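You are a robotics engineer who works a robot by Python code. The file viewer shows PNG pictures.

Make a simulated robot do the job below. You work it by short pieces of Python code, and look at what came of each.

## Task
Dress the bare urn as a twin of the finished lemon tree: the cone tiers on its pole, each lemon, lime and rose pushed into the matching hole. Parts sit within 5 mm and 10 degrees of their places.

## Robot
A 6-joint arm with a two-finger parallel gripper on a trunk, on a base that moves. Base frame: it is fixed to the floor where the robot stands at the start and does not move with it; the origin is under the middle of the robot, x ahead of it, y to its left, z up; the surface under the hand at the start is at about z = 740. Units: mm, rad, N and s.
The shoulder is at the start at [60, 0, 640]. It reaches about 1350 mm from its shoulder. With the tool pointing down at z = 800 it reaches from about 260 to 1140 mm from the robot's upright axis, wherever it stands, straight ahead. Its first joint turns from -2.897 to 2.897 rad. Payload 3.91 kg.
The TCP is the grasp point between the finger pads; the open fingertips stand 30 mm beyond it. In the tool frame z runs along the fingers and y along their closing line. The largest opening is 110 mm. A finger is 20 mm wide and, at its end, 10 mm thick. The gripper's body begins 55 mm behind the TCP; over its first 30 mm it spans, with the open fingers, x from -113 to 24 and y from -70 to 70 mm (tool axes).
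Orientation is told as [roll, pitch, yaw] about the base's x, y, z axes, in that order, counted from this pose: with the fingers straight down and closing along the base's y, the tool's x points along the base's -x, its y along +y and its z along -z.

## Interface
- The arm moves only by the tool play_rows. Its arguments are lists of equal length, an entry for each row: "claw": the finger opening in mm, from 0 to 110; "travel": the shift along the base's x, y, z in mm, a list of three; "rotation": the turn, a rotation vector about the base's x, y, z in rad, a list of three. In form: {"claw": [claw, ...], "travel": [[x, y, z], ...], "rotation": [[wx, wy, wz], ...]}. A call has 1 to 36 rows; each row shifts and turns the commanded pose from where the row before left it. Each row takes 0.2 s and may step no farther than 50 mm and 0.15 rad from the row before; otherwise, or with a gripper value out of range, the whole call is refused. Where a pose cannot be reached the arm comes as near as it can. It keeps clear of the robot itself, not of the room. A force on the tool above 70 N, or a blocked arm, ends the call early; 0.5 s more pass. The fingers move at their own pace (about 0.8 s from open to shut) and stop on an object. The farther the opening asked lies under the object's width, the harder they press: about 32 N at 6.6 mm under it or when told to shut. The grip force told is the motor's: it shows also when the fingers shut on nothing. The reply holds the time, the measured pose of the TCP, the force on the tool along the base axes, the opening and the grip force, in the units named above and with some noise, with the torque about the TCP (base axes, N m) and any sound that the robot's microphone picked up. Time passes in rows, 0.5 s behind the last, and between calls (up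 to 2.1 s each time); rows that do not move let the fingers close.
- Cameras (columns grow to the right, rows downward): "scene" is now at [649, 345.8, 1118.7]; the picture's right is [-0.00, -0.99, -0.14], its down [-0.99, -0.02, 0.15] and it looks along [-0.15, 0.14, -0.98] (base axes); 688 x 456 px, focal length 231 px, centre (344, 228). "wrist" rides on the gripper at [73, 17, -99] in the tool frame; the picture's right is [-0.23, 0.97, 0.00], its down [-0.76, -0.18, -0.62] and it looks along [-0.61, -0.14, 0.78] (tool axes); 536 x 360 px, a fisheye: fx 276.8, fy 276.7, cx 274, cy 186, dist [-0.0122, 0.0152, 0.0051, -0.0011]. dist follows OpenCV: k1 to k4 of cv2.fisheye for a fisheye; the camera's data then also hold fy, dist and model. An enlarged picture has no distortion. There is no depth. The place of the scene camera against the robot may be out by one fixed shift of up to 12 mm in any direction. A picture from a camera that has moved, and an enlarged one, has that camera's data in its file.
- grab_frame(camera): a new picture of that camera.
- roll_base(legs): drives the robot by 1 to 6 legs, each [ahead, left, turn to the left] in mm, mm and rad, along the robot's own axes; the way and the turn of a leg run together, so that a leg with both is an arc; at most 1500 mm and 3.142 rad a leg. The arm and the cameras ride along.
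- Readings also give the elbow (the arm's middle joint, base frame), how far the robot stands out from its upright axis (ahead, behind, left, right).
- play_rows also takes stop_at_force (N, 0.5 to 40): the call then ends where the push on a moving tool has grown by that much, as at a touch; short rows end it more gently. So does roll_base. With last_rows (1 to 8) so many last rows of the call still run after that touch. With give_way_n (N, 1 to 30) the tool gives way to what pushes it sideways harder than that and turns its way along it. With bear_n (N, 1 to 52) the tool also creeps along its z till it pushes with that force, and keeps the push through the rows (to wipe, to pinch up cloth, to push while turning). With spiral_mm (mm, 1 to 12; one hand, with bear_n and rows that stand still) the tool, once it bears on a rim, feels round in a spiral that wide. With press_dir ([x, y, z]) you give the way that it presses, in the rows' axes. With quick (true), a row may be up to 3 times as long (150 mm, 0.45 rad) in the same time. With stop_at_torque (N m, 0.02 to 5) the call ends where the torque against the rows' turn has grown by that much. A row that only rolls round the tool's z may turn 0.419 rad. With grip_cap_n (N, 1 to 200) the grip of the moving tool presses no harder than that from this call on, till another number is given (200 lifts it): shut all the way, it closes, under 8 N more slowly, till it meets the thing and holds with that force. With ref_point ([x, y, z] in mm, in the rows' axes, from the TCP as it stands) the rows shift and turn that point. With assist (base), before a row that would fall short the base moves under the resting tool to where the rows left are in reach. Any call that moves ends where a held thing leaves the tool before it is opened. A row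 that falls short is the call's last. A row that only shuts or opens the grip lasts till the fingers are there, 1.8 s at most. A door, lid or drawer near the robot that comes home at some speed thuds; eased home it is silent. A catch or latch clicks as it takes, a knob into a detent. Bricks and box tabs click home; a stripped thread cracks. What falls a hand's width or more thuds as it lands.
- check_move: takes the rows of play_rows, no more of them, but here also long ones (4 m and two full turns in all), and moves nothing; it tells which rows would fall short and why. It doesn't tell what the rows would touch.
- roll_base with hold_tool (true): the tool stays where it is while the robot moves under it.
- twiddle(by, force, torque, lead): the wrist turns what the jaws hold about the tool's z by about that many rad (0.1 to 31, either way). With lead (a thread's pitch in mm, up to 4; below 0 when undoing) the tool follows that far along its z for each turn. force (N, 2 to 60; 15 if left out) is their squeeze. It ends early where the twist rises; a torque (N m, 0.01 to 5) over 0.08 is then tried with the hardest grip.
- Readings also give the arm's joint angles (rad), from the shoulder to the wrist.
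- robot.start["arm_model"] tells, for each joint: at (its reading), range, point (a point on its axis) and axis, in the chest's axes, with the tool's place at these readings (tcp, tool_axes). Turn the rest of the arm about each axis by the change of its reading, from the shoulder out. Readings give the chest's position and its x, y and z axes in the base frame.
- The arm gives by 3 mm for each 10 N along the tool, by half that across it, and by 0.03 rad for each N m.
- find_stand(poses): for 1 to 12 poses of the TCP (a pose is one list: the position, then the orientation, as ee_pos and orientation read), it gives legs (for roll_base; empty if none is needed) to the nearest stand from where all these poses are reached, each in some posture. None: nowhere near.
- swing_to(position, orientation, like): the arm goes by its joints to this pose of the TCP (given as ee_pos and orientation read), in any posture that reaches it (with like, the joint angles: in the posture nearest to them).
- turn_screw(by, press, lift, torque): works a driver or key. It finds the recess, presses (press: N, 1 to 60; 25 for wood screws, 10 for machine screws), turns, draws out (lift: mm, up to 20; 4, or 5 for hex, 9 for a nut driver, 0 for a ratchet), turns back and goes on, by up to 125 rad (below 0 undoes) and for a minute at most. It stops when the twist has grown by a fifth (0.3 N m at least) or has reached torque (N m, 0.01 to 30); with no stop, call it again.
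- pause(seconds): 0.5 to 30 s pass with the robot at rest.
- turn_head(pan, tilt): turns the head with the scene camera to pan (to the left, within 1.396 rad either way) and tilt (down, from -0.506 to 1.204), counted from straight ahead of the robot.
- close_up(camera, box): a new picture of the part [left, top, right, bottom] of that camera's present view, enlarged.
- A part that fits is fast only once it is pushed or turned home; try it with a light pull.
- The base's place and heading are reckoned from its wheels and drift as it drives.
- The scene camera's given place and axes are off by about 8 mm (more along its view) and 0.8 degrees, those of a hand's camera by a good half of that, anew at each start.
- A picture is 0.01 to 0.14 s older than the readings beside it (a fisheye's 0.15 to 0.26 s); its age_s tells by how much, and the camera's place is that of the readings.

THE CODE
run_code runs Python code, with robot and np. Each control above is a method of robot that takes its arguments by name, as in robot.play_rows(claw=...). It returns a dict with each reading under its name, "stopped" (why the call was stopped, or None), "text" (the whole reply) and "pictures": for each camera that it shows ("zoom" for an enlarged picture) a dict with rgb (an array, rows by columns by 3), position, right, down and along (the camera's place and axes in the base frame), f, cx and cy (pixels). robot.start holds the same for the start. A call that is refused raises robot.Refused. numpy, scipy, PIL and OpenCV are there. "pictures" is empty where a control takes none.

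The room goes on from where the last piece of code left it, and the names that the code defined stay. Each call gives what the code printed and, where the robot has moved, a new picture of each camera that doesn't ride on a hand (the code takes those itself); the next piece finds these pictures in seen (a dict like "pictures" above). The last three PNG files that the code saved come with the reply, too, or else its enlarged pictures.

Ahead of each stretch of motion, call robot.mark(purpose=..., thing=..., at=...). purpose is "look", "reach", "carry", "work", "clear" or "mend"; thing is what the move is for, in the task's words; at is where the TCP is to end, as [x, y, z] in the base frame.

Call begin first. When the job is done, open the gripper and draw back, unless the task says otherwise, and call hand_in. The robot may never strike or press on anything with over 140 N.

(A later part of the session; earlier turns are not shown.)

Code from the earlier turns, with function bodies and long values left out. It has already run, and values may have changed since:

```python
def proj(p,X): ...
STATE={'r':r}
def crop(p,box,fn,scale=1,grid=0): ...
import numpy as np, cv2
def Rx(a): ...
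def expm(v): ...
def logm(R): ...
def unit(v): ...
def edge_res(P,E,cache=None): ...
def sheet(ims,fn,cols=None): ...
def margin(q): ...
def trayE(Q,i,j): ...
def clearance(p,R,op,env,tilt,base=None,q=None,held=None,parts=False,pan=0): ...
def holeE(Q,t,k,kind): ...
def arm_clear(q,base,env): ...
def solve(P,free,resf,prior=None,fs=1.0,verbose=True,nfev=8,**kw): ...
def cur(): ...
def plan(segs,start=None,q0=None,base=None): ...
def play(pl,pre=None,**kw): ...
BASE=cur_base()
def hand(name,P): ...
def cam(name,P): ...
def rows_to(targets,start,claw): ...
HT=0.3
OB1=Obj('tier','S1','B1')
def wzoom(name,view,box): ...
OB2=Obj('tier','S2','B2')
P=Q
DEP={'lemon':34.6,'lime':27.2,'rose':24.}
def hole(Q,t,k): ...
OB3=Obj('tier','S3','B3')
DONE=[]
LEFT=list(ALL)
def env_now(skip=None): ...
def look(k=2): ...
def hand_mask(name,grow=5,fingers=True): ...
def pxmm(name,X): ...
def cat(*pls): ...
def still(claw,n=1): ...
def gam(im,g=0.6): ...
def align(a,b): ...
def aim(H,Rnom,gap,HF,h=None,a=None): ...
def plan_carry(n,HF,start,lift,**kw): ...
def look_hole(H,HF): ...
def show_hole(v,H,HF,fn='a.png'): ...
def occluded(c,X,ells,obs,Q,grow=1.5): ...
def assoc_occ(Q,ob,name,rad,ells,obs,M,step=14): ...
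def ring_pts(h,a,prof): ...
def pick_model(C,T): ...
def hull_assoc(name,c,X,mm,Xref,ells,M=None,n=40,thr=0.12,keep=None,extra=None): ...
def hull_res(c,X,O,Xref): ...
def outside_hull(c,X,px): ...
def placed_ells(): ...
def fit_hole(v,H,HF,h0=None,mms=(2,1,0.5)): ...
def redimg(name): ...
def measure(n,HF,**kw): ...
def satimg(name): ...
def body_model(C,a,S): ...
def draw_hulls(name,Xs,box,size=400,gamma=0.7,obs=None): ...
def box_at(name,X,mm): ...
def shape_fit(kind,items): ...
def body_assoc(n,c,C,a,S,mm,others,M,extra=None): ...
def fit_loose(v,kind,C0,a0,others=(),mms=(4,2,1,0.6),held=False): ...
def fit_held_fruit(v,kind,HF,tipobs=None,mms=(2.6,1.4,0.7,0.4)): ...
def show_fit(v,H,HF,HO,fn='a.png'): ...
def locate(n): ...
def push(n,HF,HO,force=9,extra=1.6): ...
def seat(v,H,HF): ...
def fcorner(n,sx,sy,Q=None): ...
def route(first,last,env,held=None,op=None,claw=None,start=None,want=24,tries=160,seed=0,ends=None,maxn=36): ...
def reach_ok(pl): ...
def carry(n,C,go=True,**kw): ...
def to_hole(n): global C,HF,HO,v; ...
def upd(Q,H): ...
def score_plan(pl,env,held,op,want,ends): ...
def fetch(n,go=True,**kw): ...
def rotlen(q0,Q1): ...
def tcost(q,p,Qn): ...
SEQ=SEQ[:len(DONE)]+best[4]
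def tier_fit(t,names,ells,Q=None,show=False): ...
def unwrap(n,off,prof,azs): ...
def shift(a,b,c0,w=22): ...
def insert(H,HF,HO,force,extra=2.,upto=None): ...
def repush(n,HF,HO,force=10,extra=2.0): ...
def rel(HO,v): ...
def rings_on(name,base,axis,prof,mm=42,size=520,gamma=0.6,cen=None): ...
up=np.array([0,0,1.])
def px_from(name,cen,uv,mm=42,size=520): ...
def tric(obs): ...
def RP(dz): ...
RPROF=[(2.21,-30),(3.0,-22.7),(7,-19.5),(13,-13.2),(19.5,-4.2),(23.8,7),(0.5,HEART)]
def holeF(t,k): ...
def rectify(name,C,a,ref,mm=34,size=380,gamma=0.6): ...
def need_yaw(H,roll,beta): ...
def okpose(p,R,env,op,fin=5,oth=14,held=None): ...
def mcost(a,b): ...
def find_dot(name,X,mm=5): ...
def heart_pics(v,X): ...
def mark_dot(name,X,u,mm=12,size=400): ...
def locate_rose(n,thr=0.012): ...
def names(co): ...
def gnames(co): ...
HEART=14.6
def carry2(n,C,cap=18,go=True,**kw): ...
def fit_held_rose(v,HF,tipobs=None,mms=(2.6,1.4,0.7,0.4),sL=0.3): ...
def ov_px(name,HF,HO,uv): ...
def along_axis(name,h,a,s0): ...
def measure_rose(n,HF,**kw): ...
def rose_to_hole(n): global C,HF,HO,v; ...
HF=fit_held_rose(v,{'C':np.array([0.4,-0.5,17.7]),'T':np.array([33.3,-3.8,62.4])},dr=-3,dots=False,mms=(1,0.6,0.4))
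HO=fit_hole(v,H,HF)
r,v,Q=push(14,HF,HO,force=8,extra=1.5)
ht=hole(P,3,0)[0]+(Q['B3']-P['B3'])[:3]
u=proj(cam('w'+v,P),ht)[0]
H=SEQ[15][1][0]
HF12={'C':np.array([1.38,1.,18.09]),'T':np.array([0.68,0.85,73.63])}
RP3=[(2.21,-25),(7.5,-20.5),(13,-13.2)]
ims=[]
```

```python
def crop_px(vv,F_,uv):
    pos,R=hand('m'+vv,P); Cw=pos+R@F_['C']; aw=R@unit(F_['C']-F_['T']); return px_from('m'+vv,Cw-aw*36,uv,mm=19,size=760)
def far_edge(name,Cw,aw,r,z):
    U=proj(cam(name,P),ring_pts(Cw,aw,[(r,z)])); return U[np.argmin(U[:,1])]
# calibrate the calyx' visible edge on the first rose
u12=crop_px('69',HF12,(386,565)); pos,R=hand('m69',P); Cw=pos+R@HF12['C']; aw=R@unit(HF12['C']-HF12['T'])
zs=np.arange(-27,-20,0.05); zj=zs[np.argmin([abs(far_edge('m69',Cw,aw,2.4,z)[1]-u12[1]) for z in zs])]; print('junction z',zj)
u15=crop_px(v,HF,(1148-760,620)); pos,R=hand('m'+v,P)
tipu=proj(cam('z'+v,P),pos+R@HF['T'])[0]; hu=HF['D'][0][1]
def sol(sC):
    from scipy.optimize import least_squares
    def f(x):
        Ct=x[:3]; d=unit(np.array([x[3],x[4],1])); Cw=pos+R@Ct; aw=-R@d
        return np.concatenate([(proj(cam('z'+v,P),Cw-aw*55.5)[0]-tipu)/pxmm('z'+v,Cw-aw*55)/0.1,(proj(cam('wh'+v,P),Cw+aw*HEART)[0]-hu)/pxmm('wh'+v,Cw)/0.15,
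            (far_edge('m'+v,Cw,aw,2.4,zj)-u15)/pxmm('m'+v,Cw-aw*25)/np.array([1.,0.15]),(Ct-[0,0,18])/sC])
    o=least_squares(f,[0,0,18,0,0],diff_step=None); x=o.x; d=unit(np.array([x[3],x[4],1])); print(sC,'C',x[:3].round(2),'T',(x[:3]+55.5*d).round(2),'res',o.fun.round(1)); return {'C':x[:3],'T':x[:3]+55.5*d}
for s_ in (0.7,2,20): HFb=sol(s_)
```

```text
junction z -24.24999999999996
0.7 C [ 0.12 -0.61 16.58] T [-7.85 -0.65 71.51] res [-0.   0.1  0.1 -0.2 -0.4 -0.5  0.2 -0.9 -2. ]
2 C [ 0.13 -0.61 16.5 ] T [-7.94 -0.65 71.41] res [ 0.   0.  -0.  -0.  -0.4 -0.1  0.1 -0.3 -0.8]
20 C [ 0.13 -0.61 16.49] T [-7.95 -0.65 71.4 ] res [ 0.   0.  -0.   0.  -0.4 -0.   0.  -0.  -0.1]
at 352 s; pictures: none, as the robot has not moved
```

```python
HFn=dict(sol(2)); HOn=fit_hole(v,H,HFn)
ims=[]
for vv,F_ in(('69',HF12),(v,HFn)):
    pos,R=hand('m'+vv,P); Cw=pos+R@F_['C']; aw=R@unit(F_['C']-F_['T']); ims.append(rings_on('m'+vv,Cw,aw,[(2.4,zj),(7.5,-20.5),(13,-13.2),(2.21,-51.9),(23.8,7)],cen=Cw-aw*30,mm=27,size=500,gamma=0.45))
    ims.append(rings_on('wz'+vv,Cw,aw,RPROF[2:],cen=Cw,mm=32,size=500))
sheet(ims,'a.png',4)
for g in (7,-15,-31):
    p_,R_=aim(H,cur()[1],g,HFn,HOn['h'],HOn['a']); print(g,clearance(p_,R_,47,env_now(),HT,parts=True), clearance(p_,R_,62,env_now(),HT,parts=True)['finger'])
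```

```text
2 C [ 0.13 -0.61 16.5 ] T [-7.94 -0.65 71.41] res [ 0.   0.  -0.  -0.  -0.4 -0.1  0.1 -0.3 -0.8]
tier d [ 0.9 -0.4 -0.3] yaw -0.4 n [107, 101] ring d [ 0.28  0.48 -0.12] n [39, 23] med [0.3, 0.6]
gap 9.3 side [ 2.97 -3.74 -6.15] = 7.78 mm, angle 8.4 deg
7 {'finger': (46.6, "(1, 7, 'lemon')"), 'body': (110.5, "(1, 5, 'lemon')"), 'wcam': (173.5, "(2, 0, 'rose')"), 'head': (68.7, "(0, 6, 'lemon')")} (44.5, "(1, 5, 'lemon')")
-15 {'finger': (27.1, 'tier2'), 'body': (89.2, "(1, 5, 'lemon')"), 'wcam': (151.9, "(2, 0, 'rose')"), 'head': (49.7, "(0, 6, 'lemon')")} (28.7, "(1, 7, 'lemon')")
-31 {'finger': (11.8, 'tier2'), 'body': (73.7, "(1, 5, 'lemon')"), 'wcam': (136.3, "(2, 0, 'rose')"), 'head': (37.7, "(0, 6, 'lemon')")} (14.6, 'tier2')
at 352 s; pictures: a.png
```

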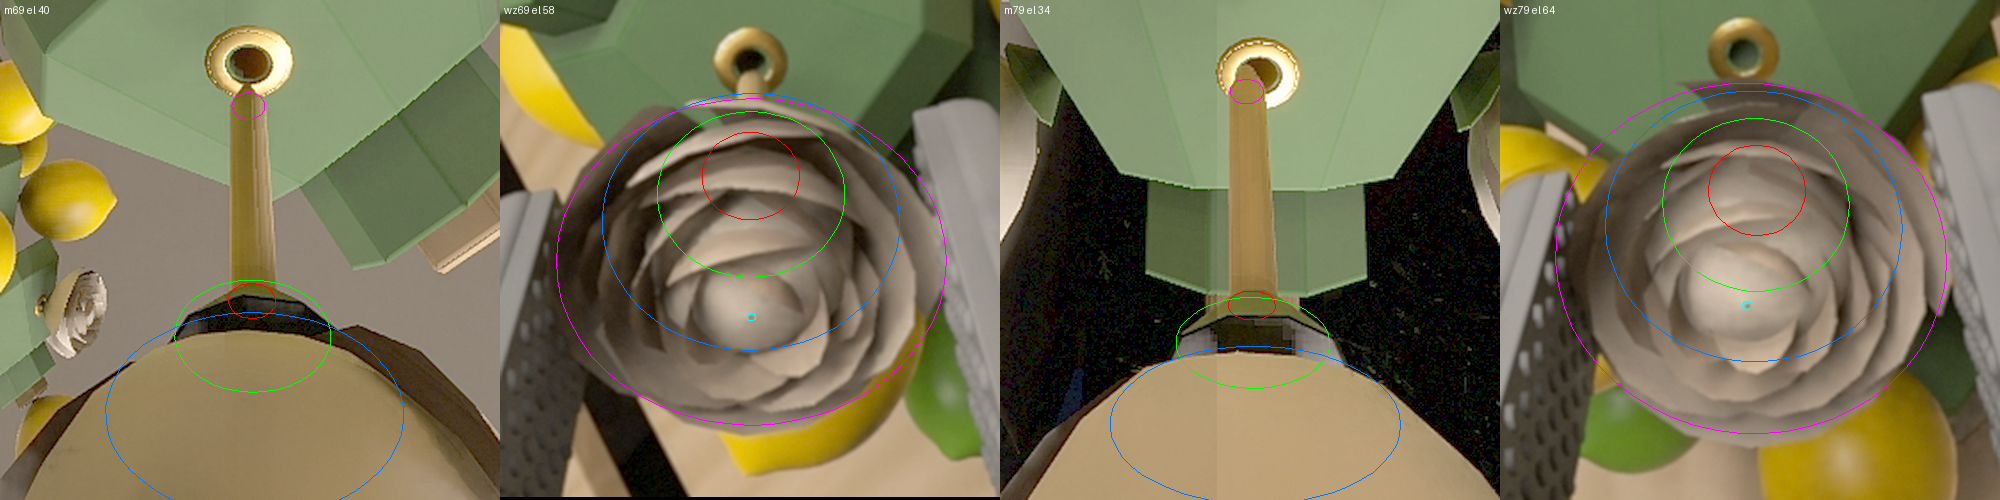

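```python
p1,R1=aim(H,cur()[1],5,HFn,HOn['h'],HOn['a'])
robot.mark(purpose='carry',thing='rose',at=aim(H,cur()[1],-30.5,HFn,HOn['h'],HOn['a'])[0].round(1).tolist())
p0,R0=cur(); T0=p0+R0@HFn['T']; T1=p1+R1@HFn['T']; w=logm(R1@R0.T); Tg=[]
for f_ in (0.2,0.55,0.87,1,1,1,1): Rf=expm(w*f_)@R0; Tg.append((T0+f_*(T1-T0)-Rf@HFn['T'],Rf))
r=play(rows_to(Tg,(p0,R0),STATE['claw']))
v=look_hole(H,HFn); HF=HFn; HO=fit_hole(v,H,HF); show_fit(v,H,HF,HO)
```

```text
t 353.5 pos [389.2, 613.6, 1061.8] F [-0.2, -0.8, -0.4] M [0.02, -0.02, 0.0] open 46.7 15.8 stop None err [ 0.6 -1.5 -0.4] [-0.001 -0.     0.002]
   > mean force: [-0.01, 0.46, -0.15]
tier d [ 1.4 -1.3  0.1] yaw -0.3 n [114, 88] ring d [ 0.25  0.22 -0.26] n [41, 0] med [0.4]
gap 5.0 side [ 0.04 -0.42 -0.6 ] = 0.73 mm, angle 0.1 deg
at 354 s; pictures: scene, a.png
```

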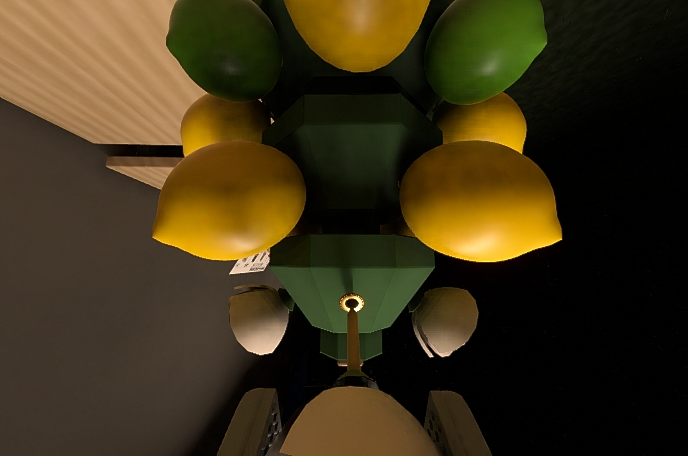

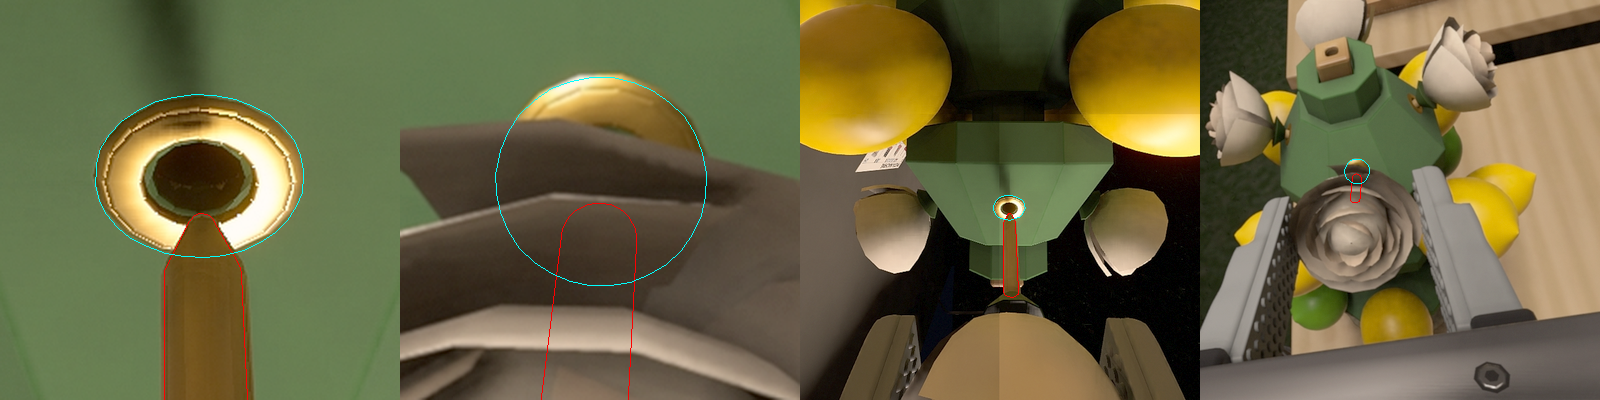

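```python
upd(HO['Q'],H); r,v,Q=push(15,HF,HO,force=8,extra=1.8)
```

```text
t 356.1 pos [380.8, 643.7, 1041.6] F [0.0, -0.4, 0.6] M [0.04, -0.02, -0.01] open 46.7 15.6 stop stopped in row 8: the force on the tool changed by as much as was asked; the commanded pose now lies on the row's line, as far along as the tool got err [-1.4 -0.1  0.6] [-0.001  0.     0.001]
   > stopped in row 8: the force on the tool changed by as much as was asked; the commanded pose now lies on the row's line, as far along as the tool got
depth 32.2 of 30.5 Fax 0.7 unturn 0.0
SEAT centre 25.6 off the face (model 25.0), side 0.4; tier d [-0.3  1.  -0.7] yaw -0.1 [96, 96]
at 356 s; pictures: scene, b.png
```

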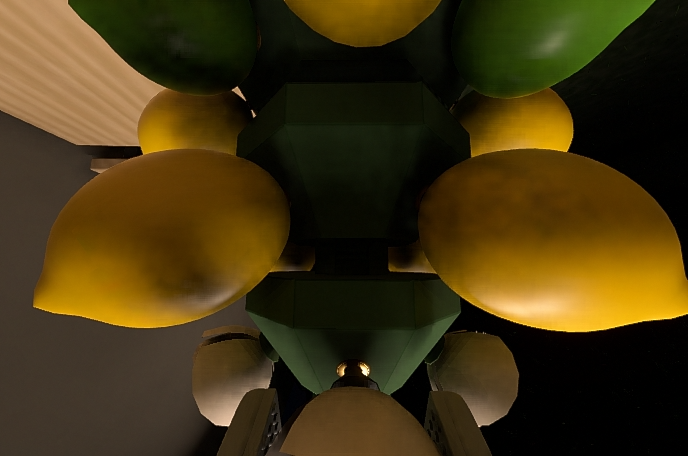

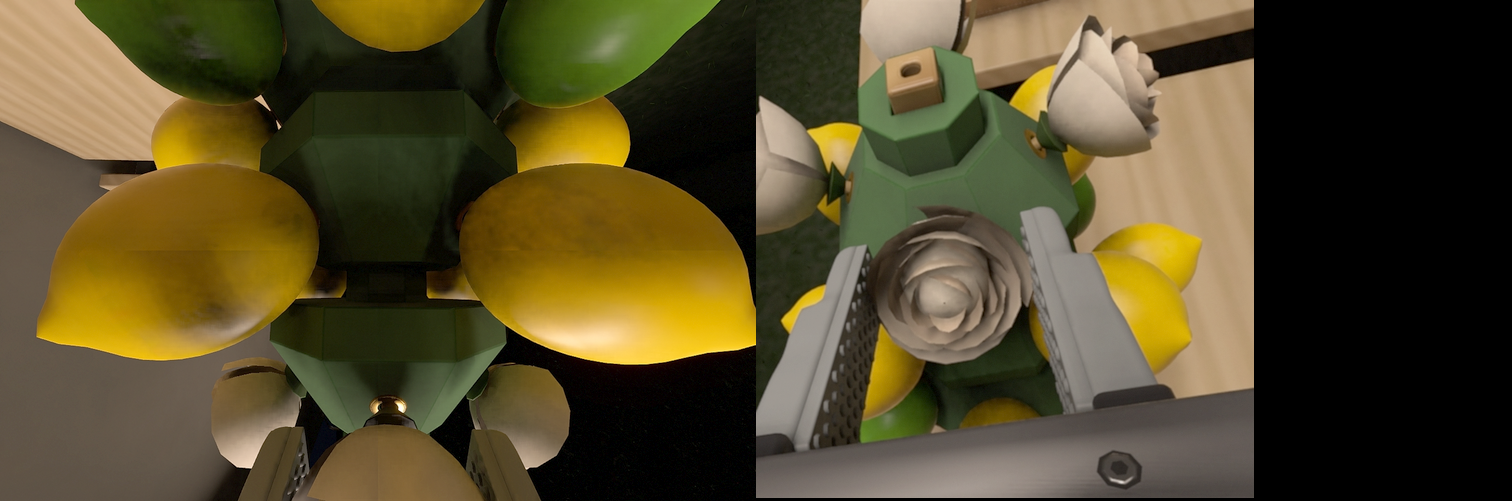

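```python
DONE.append(H); upd(Q,H)
HF=None
if fetch(16):
    v,C=locate(16)
    if np.linalg.norm(C-trayE(P,2,5)[0])<4.5:
        HF=carry2(16,C,cap=24,lift=75)
        if HF is not None: v,HF,HO=measure(16,HF)
```

```text
route rows 21 worst [-0.0, 'sideways', '', 2, 1.0] margin,q6,dq,len (0.34, 1.24, 0.1, 836) vias [] C
t 362.1 pos [473.4, -141.4, 867.4] F [1.2, 0.2, -0.1] M [-0.02, 0.0, -0.02] open 64.7 0.0 stop None err [-0.2  0.6  0.1] [0.003 0.003 0.004]
   > mean force: [-0.01, -0.57, -0.04]
fit lemon shift [-0.39  1.01 -1.18] n [68, 73] med mm [0.14, 0.2]
at grasp {'finger': 28.0, 'body': 113.0, 'wcam': 141.1, 'head': 81.9}
route rows 25 worst [0.1, 'held', "(2, 6, 'rose')", 21, 16.3] margin,q6,dq,len (0.26, 1.18, 0.1, 963) vias [] C
t 364.4 pos [473.7, -143.0, 829.5] F [1.2, 1.1, -0.4] M [0.01, -0.03, -0.04] open 49.5 19.9 stop None err [ 0.5 -2.   1.4] [ 0.001 -0.001  0.003]
   > mean force: [0.1, 0.07, -0.19]
t 371.1 pos [364.0, 712.4, 1151.7] F [-0.5, -0.3, 0.0] M [-0.01, -0.02, -0.03] open 49.5 19.1 stop None err [-0.2 -0.7 -0. ] [ 0.001 -0.002  0.002]
   > mean force: [-0.08, 0.23, -0.88]
held C [-0.01  0.33 18.46] T [-4.45  1.49 83.3 ] moved [-4.45  1.49  0.3 ] n [14, 35, 72, 0] med [0.5, 1.3, 0.6]
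tier d [-0.6 -0.5  0.8] yaw +0.1 n [110, 73]
gap 5.9 side [ 2.06 -4.54  0.  ] = 4.98 mm, angle 4.0 deg
at 371 s; pictures: scene, loc.png, a.png
```

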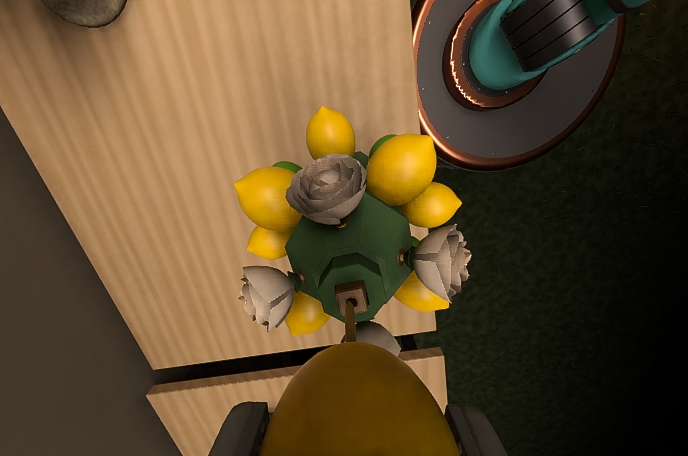

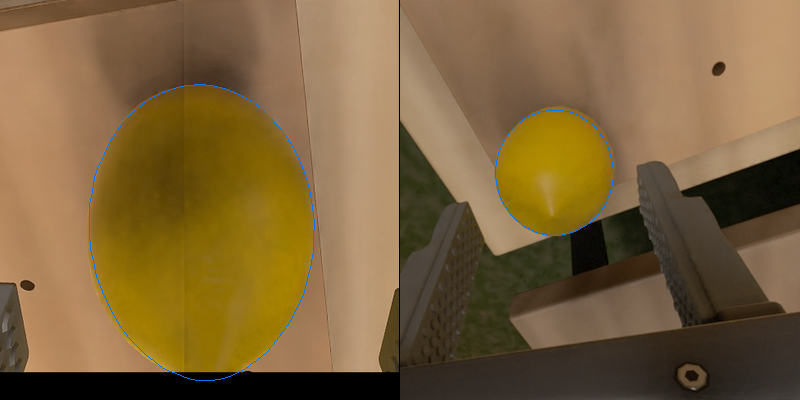

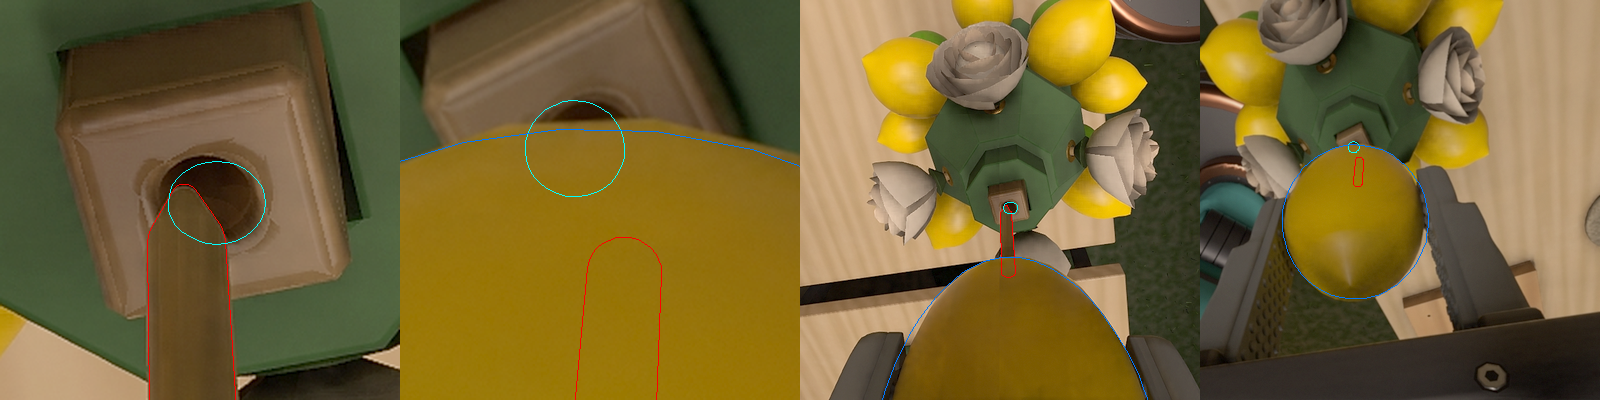

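```python
H=SEQ[16][1][0]
def on_plane(name,u,z):
    c=cam(name,P); d=c['along']+c['right']*(u[0]-c['cx'])/c['f']+c['down']*(u[1]-c['cy'])/c['f']; return c['position']+d*(z-c['position'][2])/d[2]
hn=on_plane('z'+v,ov_px('z',HF,HO,(207,198))[1],HO['h'][2]); dh=hn-HO['h']; print(dh); HO['h']=hn
p1,R1=aim(H,cur()[1],4,HF,HO['h'],HO['a'])
robot.mark(purpose='carry',thing='lemon',at=aim(H,cur()[1],-30,HF,HO['h'],HO['a'])[0].round(1).tolist())
p0,R0=cur(); T0=p0+R0@HF['T']; T1=p1+R1@HF['T']; w=logm(R1@R0.T); Tg=[]
for f_ in (0.3,0.75,1,1,1,1): Rf=expm(w*f_)@R0; Tg.append((T0+f_*(T1-T0)-Rf@HF['T'],Rf))
r=play(rows_to(Tg,(p0,R0),STATE['claw']))
v,HF,HO=measure(16,HF,mms=(1,0.6,0.4)); HO['h']=HO['h']+dh; show_fit(v,H,HF,HO)
```

```text
[ 0.605 -0.358  0.   ]
t 372.5 pos [364.8, 711.2, 1148.4] F [0.5, 0.0, -0.6] M [-0.01, -0.04, 0.0] open 49.5 20.2 stop None err [ 0.6  0.2 -1.6] [-0.003  0.004 -0.001]
   > mean force: [0.06, 0.29, -0.66]
held C [ 0.01  0.21 18.26] T [-4.57  1.53 83.09] moved [-0.12  0.04 -0.21] n [15, 32, 72, 0] med [0.7, 1.2, 0.7]
tier d [ 0.1  0.5 -1.2] yaw -0.0 n [108, 64]
gap 4.7 side [ 0.15 -1.54  0.  ] = 1.55 mm, angle 0.3 deg
at 373 s; pictures: scene, a.png
```

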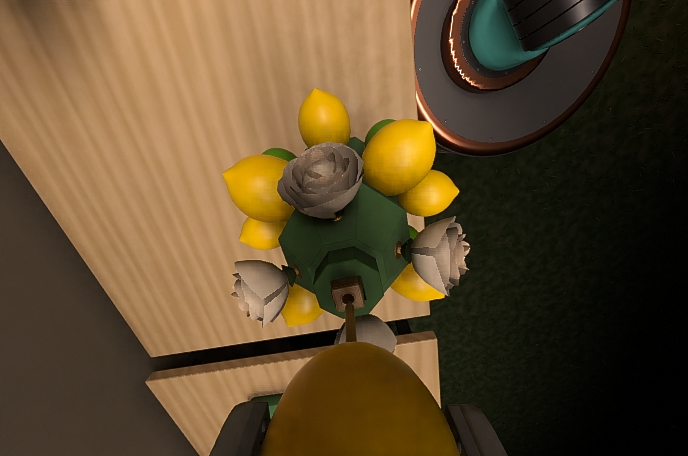

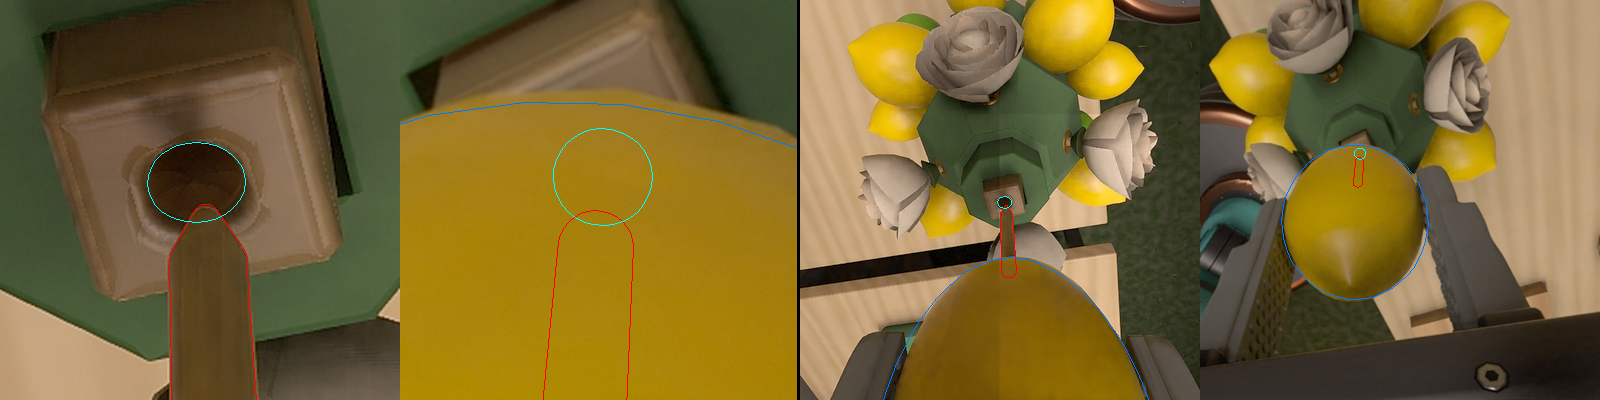

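```python
upd(HO['Q'],H); r,v,Q=push(16,HF,HO,force=9,extra=2.2)
```

```text
t 374.5 pos [364.8, 711.4, 1114.3] F [2.1, 1.9, 4.7] M [0.05, -0.03, 0.0] open 49.5 19.4 stop None err [-0.3 -0.5  2.8] [ 0.003 -0.007  0.   ]
depth 29.4 of 30.0 Fax 4.7 unturn 0.0
fit lemon shift [-0.25 -0.09 -0.11] n [15, 37] med mm [0.16, 0.27]
SEAT centre 35.9 off the face (model 35.0), side 1.2; tier d [-0.2  0.7 -1.7] yaw +0.4 [118, 54]
at 375 s; pictures: scene, b.png
```

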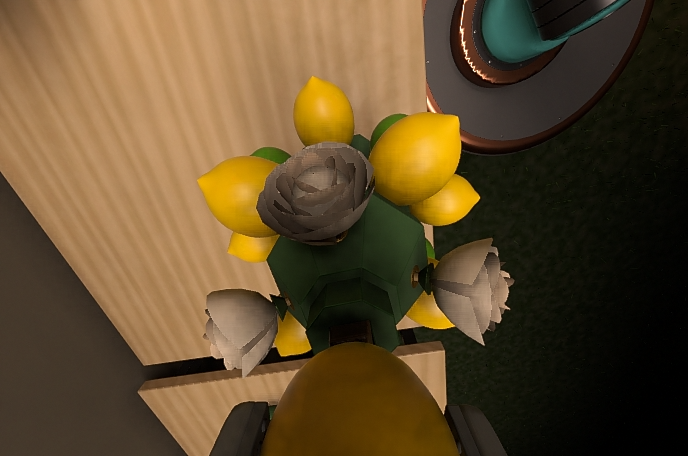

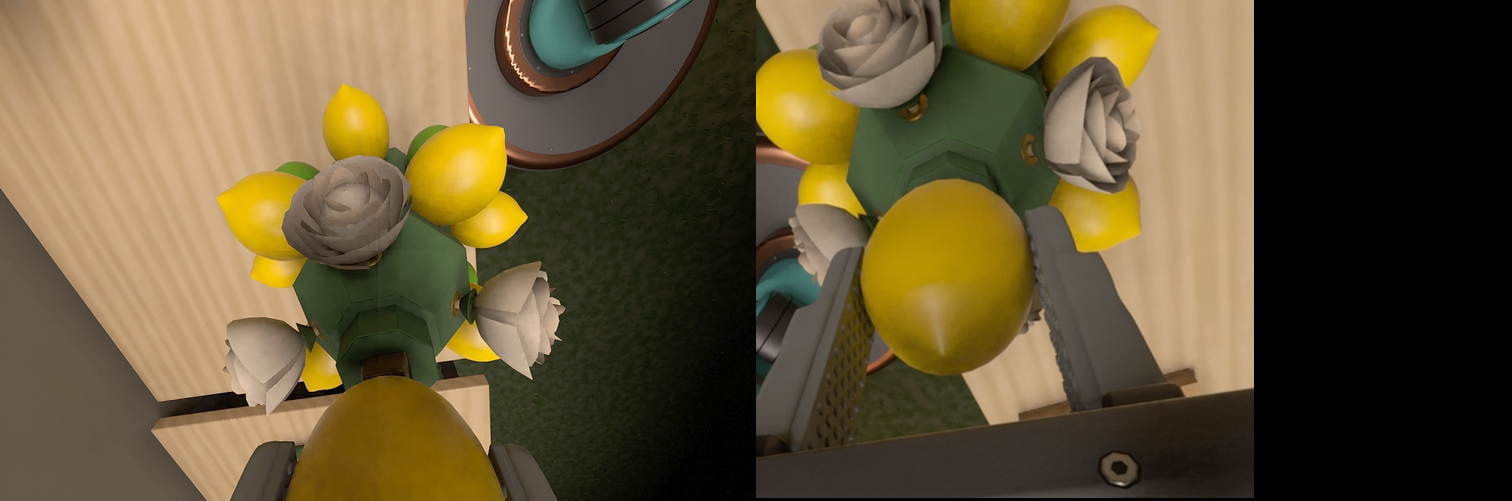

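```python
DONE.append(H); upd(Q,H)
p0,R0=cur(); Rf=Rx(np.radians(22))@R0; pf=np.array([375.,600.,1250.])
print(Rf[:,2])
pl=plan([dict(p=p0+[0,0,85],R=R0,mode='L',v=130,ramp=0.5),dict(p=pf,R=Rf,mode='C',lap=0.4)]); pl['claw'][:]=70
worst=[clearance(p_,R_,70,env_now(),HT) for p_,R_ in pl['poses']]; print(pl['n'],[round(w_[0]) for w_ in worst],min(margin(q_) for q_ in pl['q']),[round(arm_clear(q_,BASE,env_now())) for q_ in pl['q'][::3]])
if min(w_[0] for w_ in worst)>3 and reach_ok(pl):
    robot.mark(purpose='clear',thing='lemon',at=pf.tolist())
    r=play(cat(still(70,1),pl,still(70,4))|{'poses':pl['poses']})
    v=look(4); vF=v
    sheet([gam(crop('m'+v,[0,0,2752,1824],None,0.4),0.7),gam(crop('w'+v,[0,0,536,360],None,1.5),0.7)],'a.png')
```

```text
[-0.013  0.442 -0.897]
10 [8, 8, 9, 17, 32, 46, 58, 82, 109, 124, 127] 0.24703759781657064 [128, 169, 223, 263]
t 378.8 pos [375.4, 598.9, 1248.1] F [0.2, 1.0, -0.7] M [-0.03, 0.0, 0.02] open 69.7 0.0 stop None err [ 0.4 -1.1 -1.9] [0.001 0.003 0.002]
   > mean force: [0.09, -0.18, -0.52]
at 379 s; pictures: scene
```

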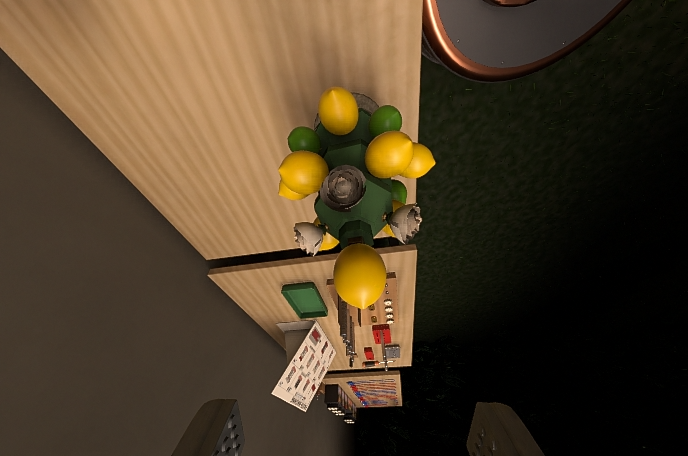

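```python
def parts_overlay(name,Q,holef,box,size=760):
    Xs=[]
    for x in DONE:
        h,a,_=holef(*x[:2]); Cc=h+a*(DEP[x[2]]+(0.5 if x[0]==3 else 0))
        if x[2]=='rose': Xs.append((ring_pts(Cc,a,RPROF[1:]),(255,0,255)))
        else: Xs.append((body_model(Cc,a,P['sh_'+x[2]]),(0,120,255) if x[2]=='lemon' else (255,0,0)))
    return draw_hulls(name,Xs,box,size=size)
def view_Q(v):
    # tiers as seen in this view; places of the parts are counted from the pole, with no play
    Qv=dict(P); names=['m'+v,'w'+v]; OBS=[OB1,OB2,OB3]; ells=placed_ells(); Qv['dv']=np.zeros(3)
    for tt in (2,):
        key='B3'; Ms={n:hand_mask(n) for n in names}; X=P[key][:3]
        for mm in(3,1.5,0.8):
            Es=[assoc_occ(Qv,OBS[tt],n,max(2,mm*pxmm(n,X)),ells,[o for o in OBS if o is not OBS[tt]],Ms[n]) for n in names]
            Qv=solve(Qv,[key],lambda q:[edge_res(q,e)/pxmm(e[1],X)/0.2 for e in Es],{key:(P[key],np.array([2,2,2,.04]))},verbose=False,fs=max(1,2*mm))
    d=(Qv['B3']-P['B3'])[:3]; print('view',v,'shift',d.round(1),'top tier yaw',np.degrees(Qv['B3'][3]-P['TP'][3]).round(1))
    Qn=dict(P); Qn['TP']=P['TP']+[*d,0]
    for k_ in('B1','B2','B3'): Qn[k_]=np.array([*(P[k_][:3]+d),P['TP'][3]])
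    return Qn
Qn=view_Q(vF); cc=np.array([364,713,990.])
u=proj(cam('w'+vF,P),cc)[0]; wzoom('wF',vF,[max(0,u[0]-90),max(0,u[1]-90),max(0,u[0]-90)+180,max(0,u[1]-90)+180])
sheet([parts_overlay('m'+vF,Qn,lambda t,k:hole(Qn,t,k),box_at('m'+vF,cc,140)),parts_overlay('wF',Qn,lambda t,k:hole(Qn,t,k),[0,0,536,536])],'c.png',2)
print([round(np.degrees(P[k_][3]-P['TP'][3]),1) for k_ in('B1','B2','B3')],len(DONE),LEFT)
```

```text
view 86 shift [-0.6  1.6 -1.2] top tier yaw 0.4
[np.float64(-0.2), np.float64(0.3), np.float64(0.4)] 17 []
at 379 s; pictures: c.png
```

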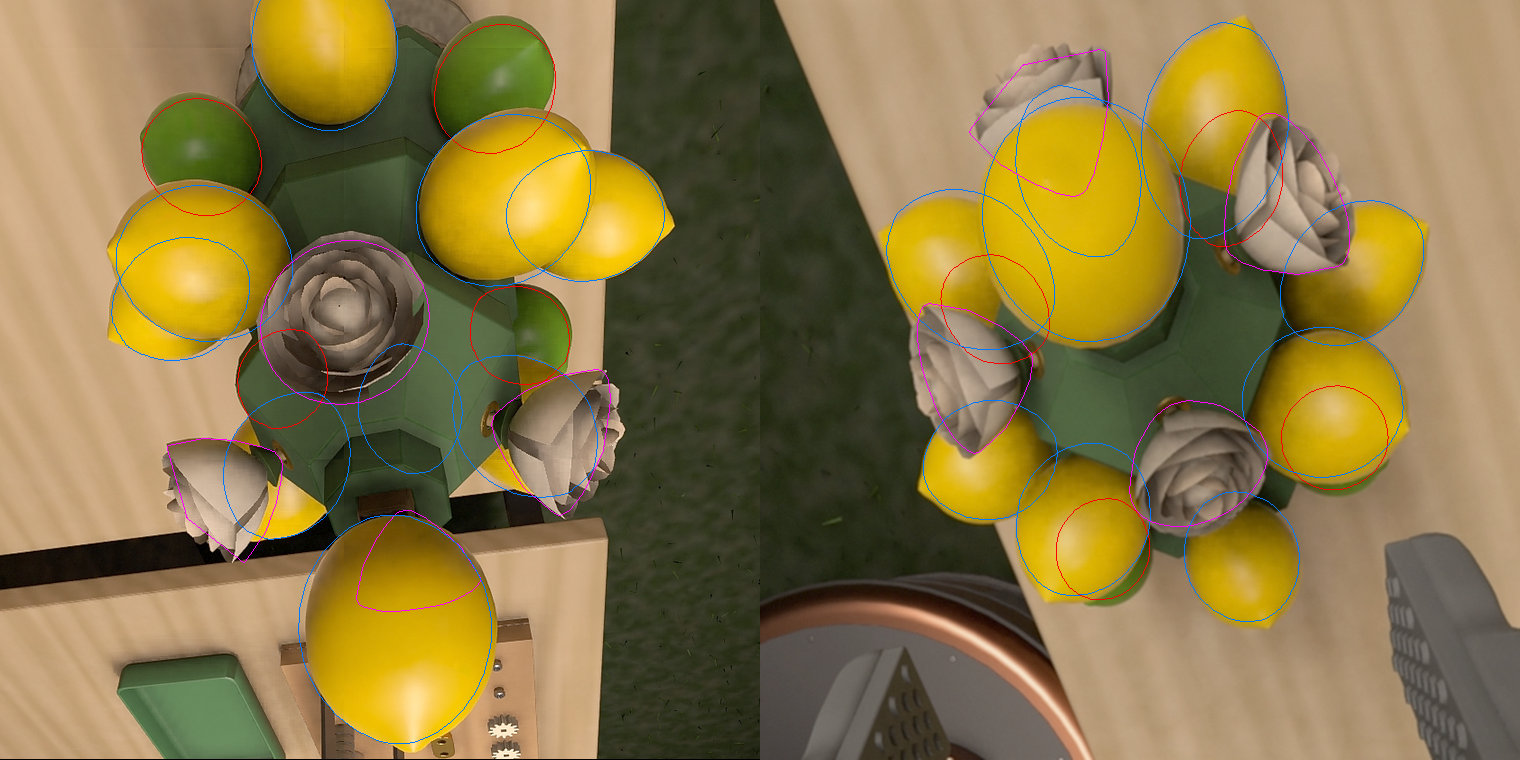

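```python
VQ={vv:view_Q(vv) for vv in ['69','72','76','79','84','86']}
def occl(Qv,vv,x):
    E=[holeE(Qv,*y) for y in DONE if y!=x]
    E+=[(Qv['B%d'%(t+1)][:3]+[0,0,22],up,Qv['S%d'%(t+1)][0]*1.05,34.) for t in range(3)]
    pos,R=hand('m'+vv,P)
    if vv!='86': E.append((pos+R[:,2]*18,R[:,2],30.,38.))
    return E
RES={}
for x in DONE:
    if x[2]=='rose': continue
    kind=x[2]; S=P['sh_'+kind]; a=hole(P,*x[:2])[1]; Qx={'d':np.zeros(3)}
    use=[(n+vv,vv) for vv in VQ for n in('m','w') if not(x[0]==3 and vv!='86')]+[('wF','86')]
    C0={vv:holeE(VQ[vv],*x)[0]+(0.5*a if x[0]==3 else 0) for vv in VQ}
    use=[(n,vv) for n,vv in use if (C0[vv]-cam(n,P)['position'])@cam(n,P)['along']>50]; Ms={n:hand_mask(n) for n,vv in use}; cams={n:cam(n,P) for n,vv in use}
    for mm in(3,1.6,0.9):
        A=[]
        for n,vv in use:
            try: O=body_assoc(n,cams[n],C0[vv]+Qx['d'],a,S,mm,occl(VQ[vv],vv,x),Ms[n])
            except Exception as e_: continue
            if len(O)>5: A.append((n,vv,O))
        f=lambda q:[hull_res(cams[n],body_model(C0[vv]+q['d'],a,S),O,C0[vv])/0.3 for n,vv,O in A]
        Qx=solve(Qx,['d'],f,{'d':(np.zeros(3),4)},verbose=False,fs=max(1,mm))
    d=Qx['d']; RES[x]=d; print(x,'off %.1f mm (axial %+.1f, z %+.1f) ~%.1f deg'%(np.linalg.norm(d),d@a,d[2],np.degrees(np.linalg.norm(d-a*(d@a))/(DEP[kind]+12))),len(A),'views',sum(len(O) for _,_,O in A),'pts')
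for k in (0,2,4,6):
    out=[]
    for n,vv in (('m86','86'),('wF','86'),('m84','84'),('wz84','84')):
        h,a,_=hole(VQ[vv],2,k); u,sc=find_dot(n,h+a*39.3,mm=4.5)
        if u is not None and sc>0.1: out.append((n,round(sc,2),round(float(np.linalg.norm(u-proj(cam(n,P),h+a*39.3)[0])/pxmm(n,h+a*39)),1)))
    print('rose',k,out)
```

```text
view 69 shift [ 0.2 -1.4  0. ] top tier yaw 0.2
view 72 shift [ 1.2  0.4 -1. ] top tier yaw 0.3
view 76 shift [-0.2  0.8 -0.9] top tier yaw -0.2
view 79 shift [ 1.1 -0.3  0. ] top tier yaw -0.7
view 84 shift [ 0.3  1.1 -2. ] top tier yaw -0.7
view 86 shift [-0.6  1.6 -1.2] top tier yaw 0.4
(0, 5, 'lime') off 1.5 mm (axial -0.2, z -1.0) ~2.1 deg 7 views 268 pts
(0, 7, 'lime') off 1.6 mm (axial +0.2, z -0.4) ~2.4 deg 7 views 258 pts
(0, 1, 'lime') off 1.6 mm (axial -0.8, z -1.6) ~2.1 deg 3 views 159 pts
(0, 3, 'lime') off 1.9 mm (axial +0.0, z -0.7) ~2.8 deg 3 views 151 pts
(0, 4, 'lemon') off 2.0 mm (axial +1.2, z -0.5) ~1.9 deg 11 views 263 pts
(0, 2, 'lemon') off 2.2 mm (axial +2.0, z +0.5) ~1.2 deg 5 views 157 pts
(0, 0, 'lemon') off 2.7 mm (axial -0.3, z -2.4) ~3.3 deg 9 views 211 pts
(0, 6, 'lemon') off 2.1 mm (axial +1.3, z -0.6) ~2.0 deg 9 views 367 pts
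(1, 5, 'lemon') off 1.5 mm (axial +0.0, z -1.1) ~1.9 deg 8 views 380 pts
(1, 7, 'lemon') off 1.3 mm (axial +0.2, z -0.9) ~1.5 deg 11 views 384 pts
(1, 1, 'lemon') off 1.4 mm (axial -1.2, z -1.2) ~0.8 deg 8 views 247 pts
(1, 3, 'lemon') off 1.7 mm (axial +0.6, z -0.9) ~1.9 deg 6 views 206 pts
(3, 0, 'lemon') off 2.8 mm (axial +1.6, z +1.6) ~2.9 deg 3 views 249 pts
rose 0 []
rose 2 []
rose 4 [('m84', 0.11, 2.2)]
rose 6 [('m86', 0.17, 1.5), ('m84', 0.16, 1.0)]
at 379 s; pictures: none, as the robot has not moved
```

```python
cf=np.array([760.6,377.4,990.])
sheet([parts_overlay(n,P,holeF,box_at(n,cf,170),size=700) for n in('m72','m69')],'d.png',2)
print(STATE['r']['opening'],STATE['r']['ee_pos'],clearance(*cur(),70,env_now(),HT))
```

```text
69.7 [375.4, 598.9, 1248.1] (126.2, 'finger', "(3, 0, 'lemon')")
at 379 s; pictures: d.png
```

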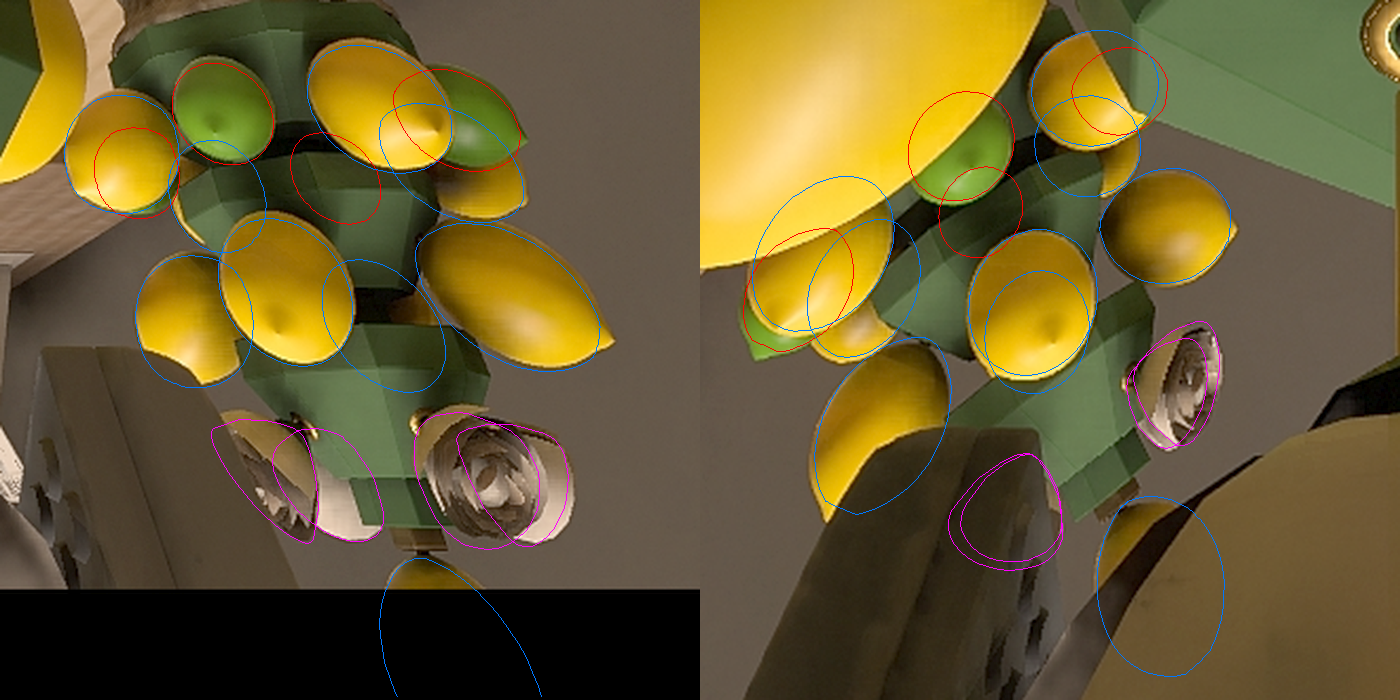

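Request:
hand_in()

```text
Handed in.
```

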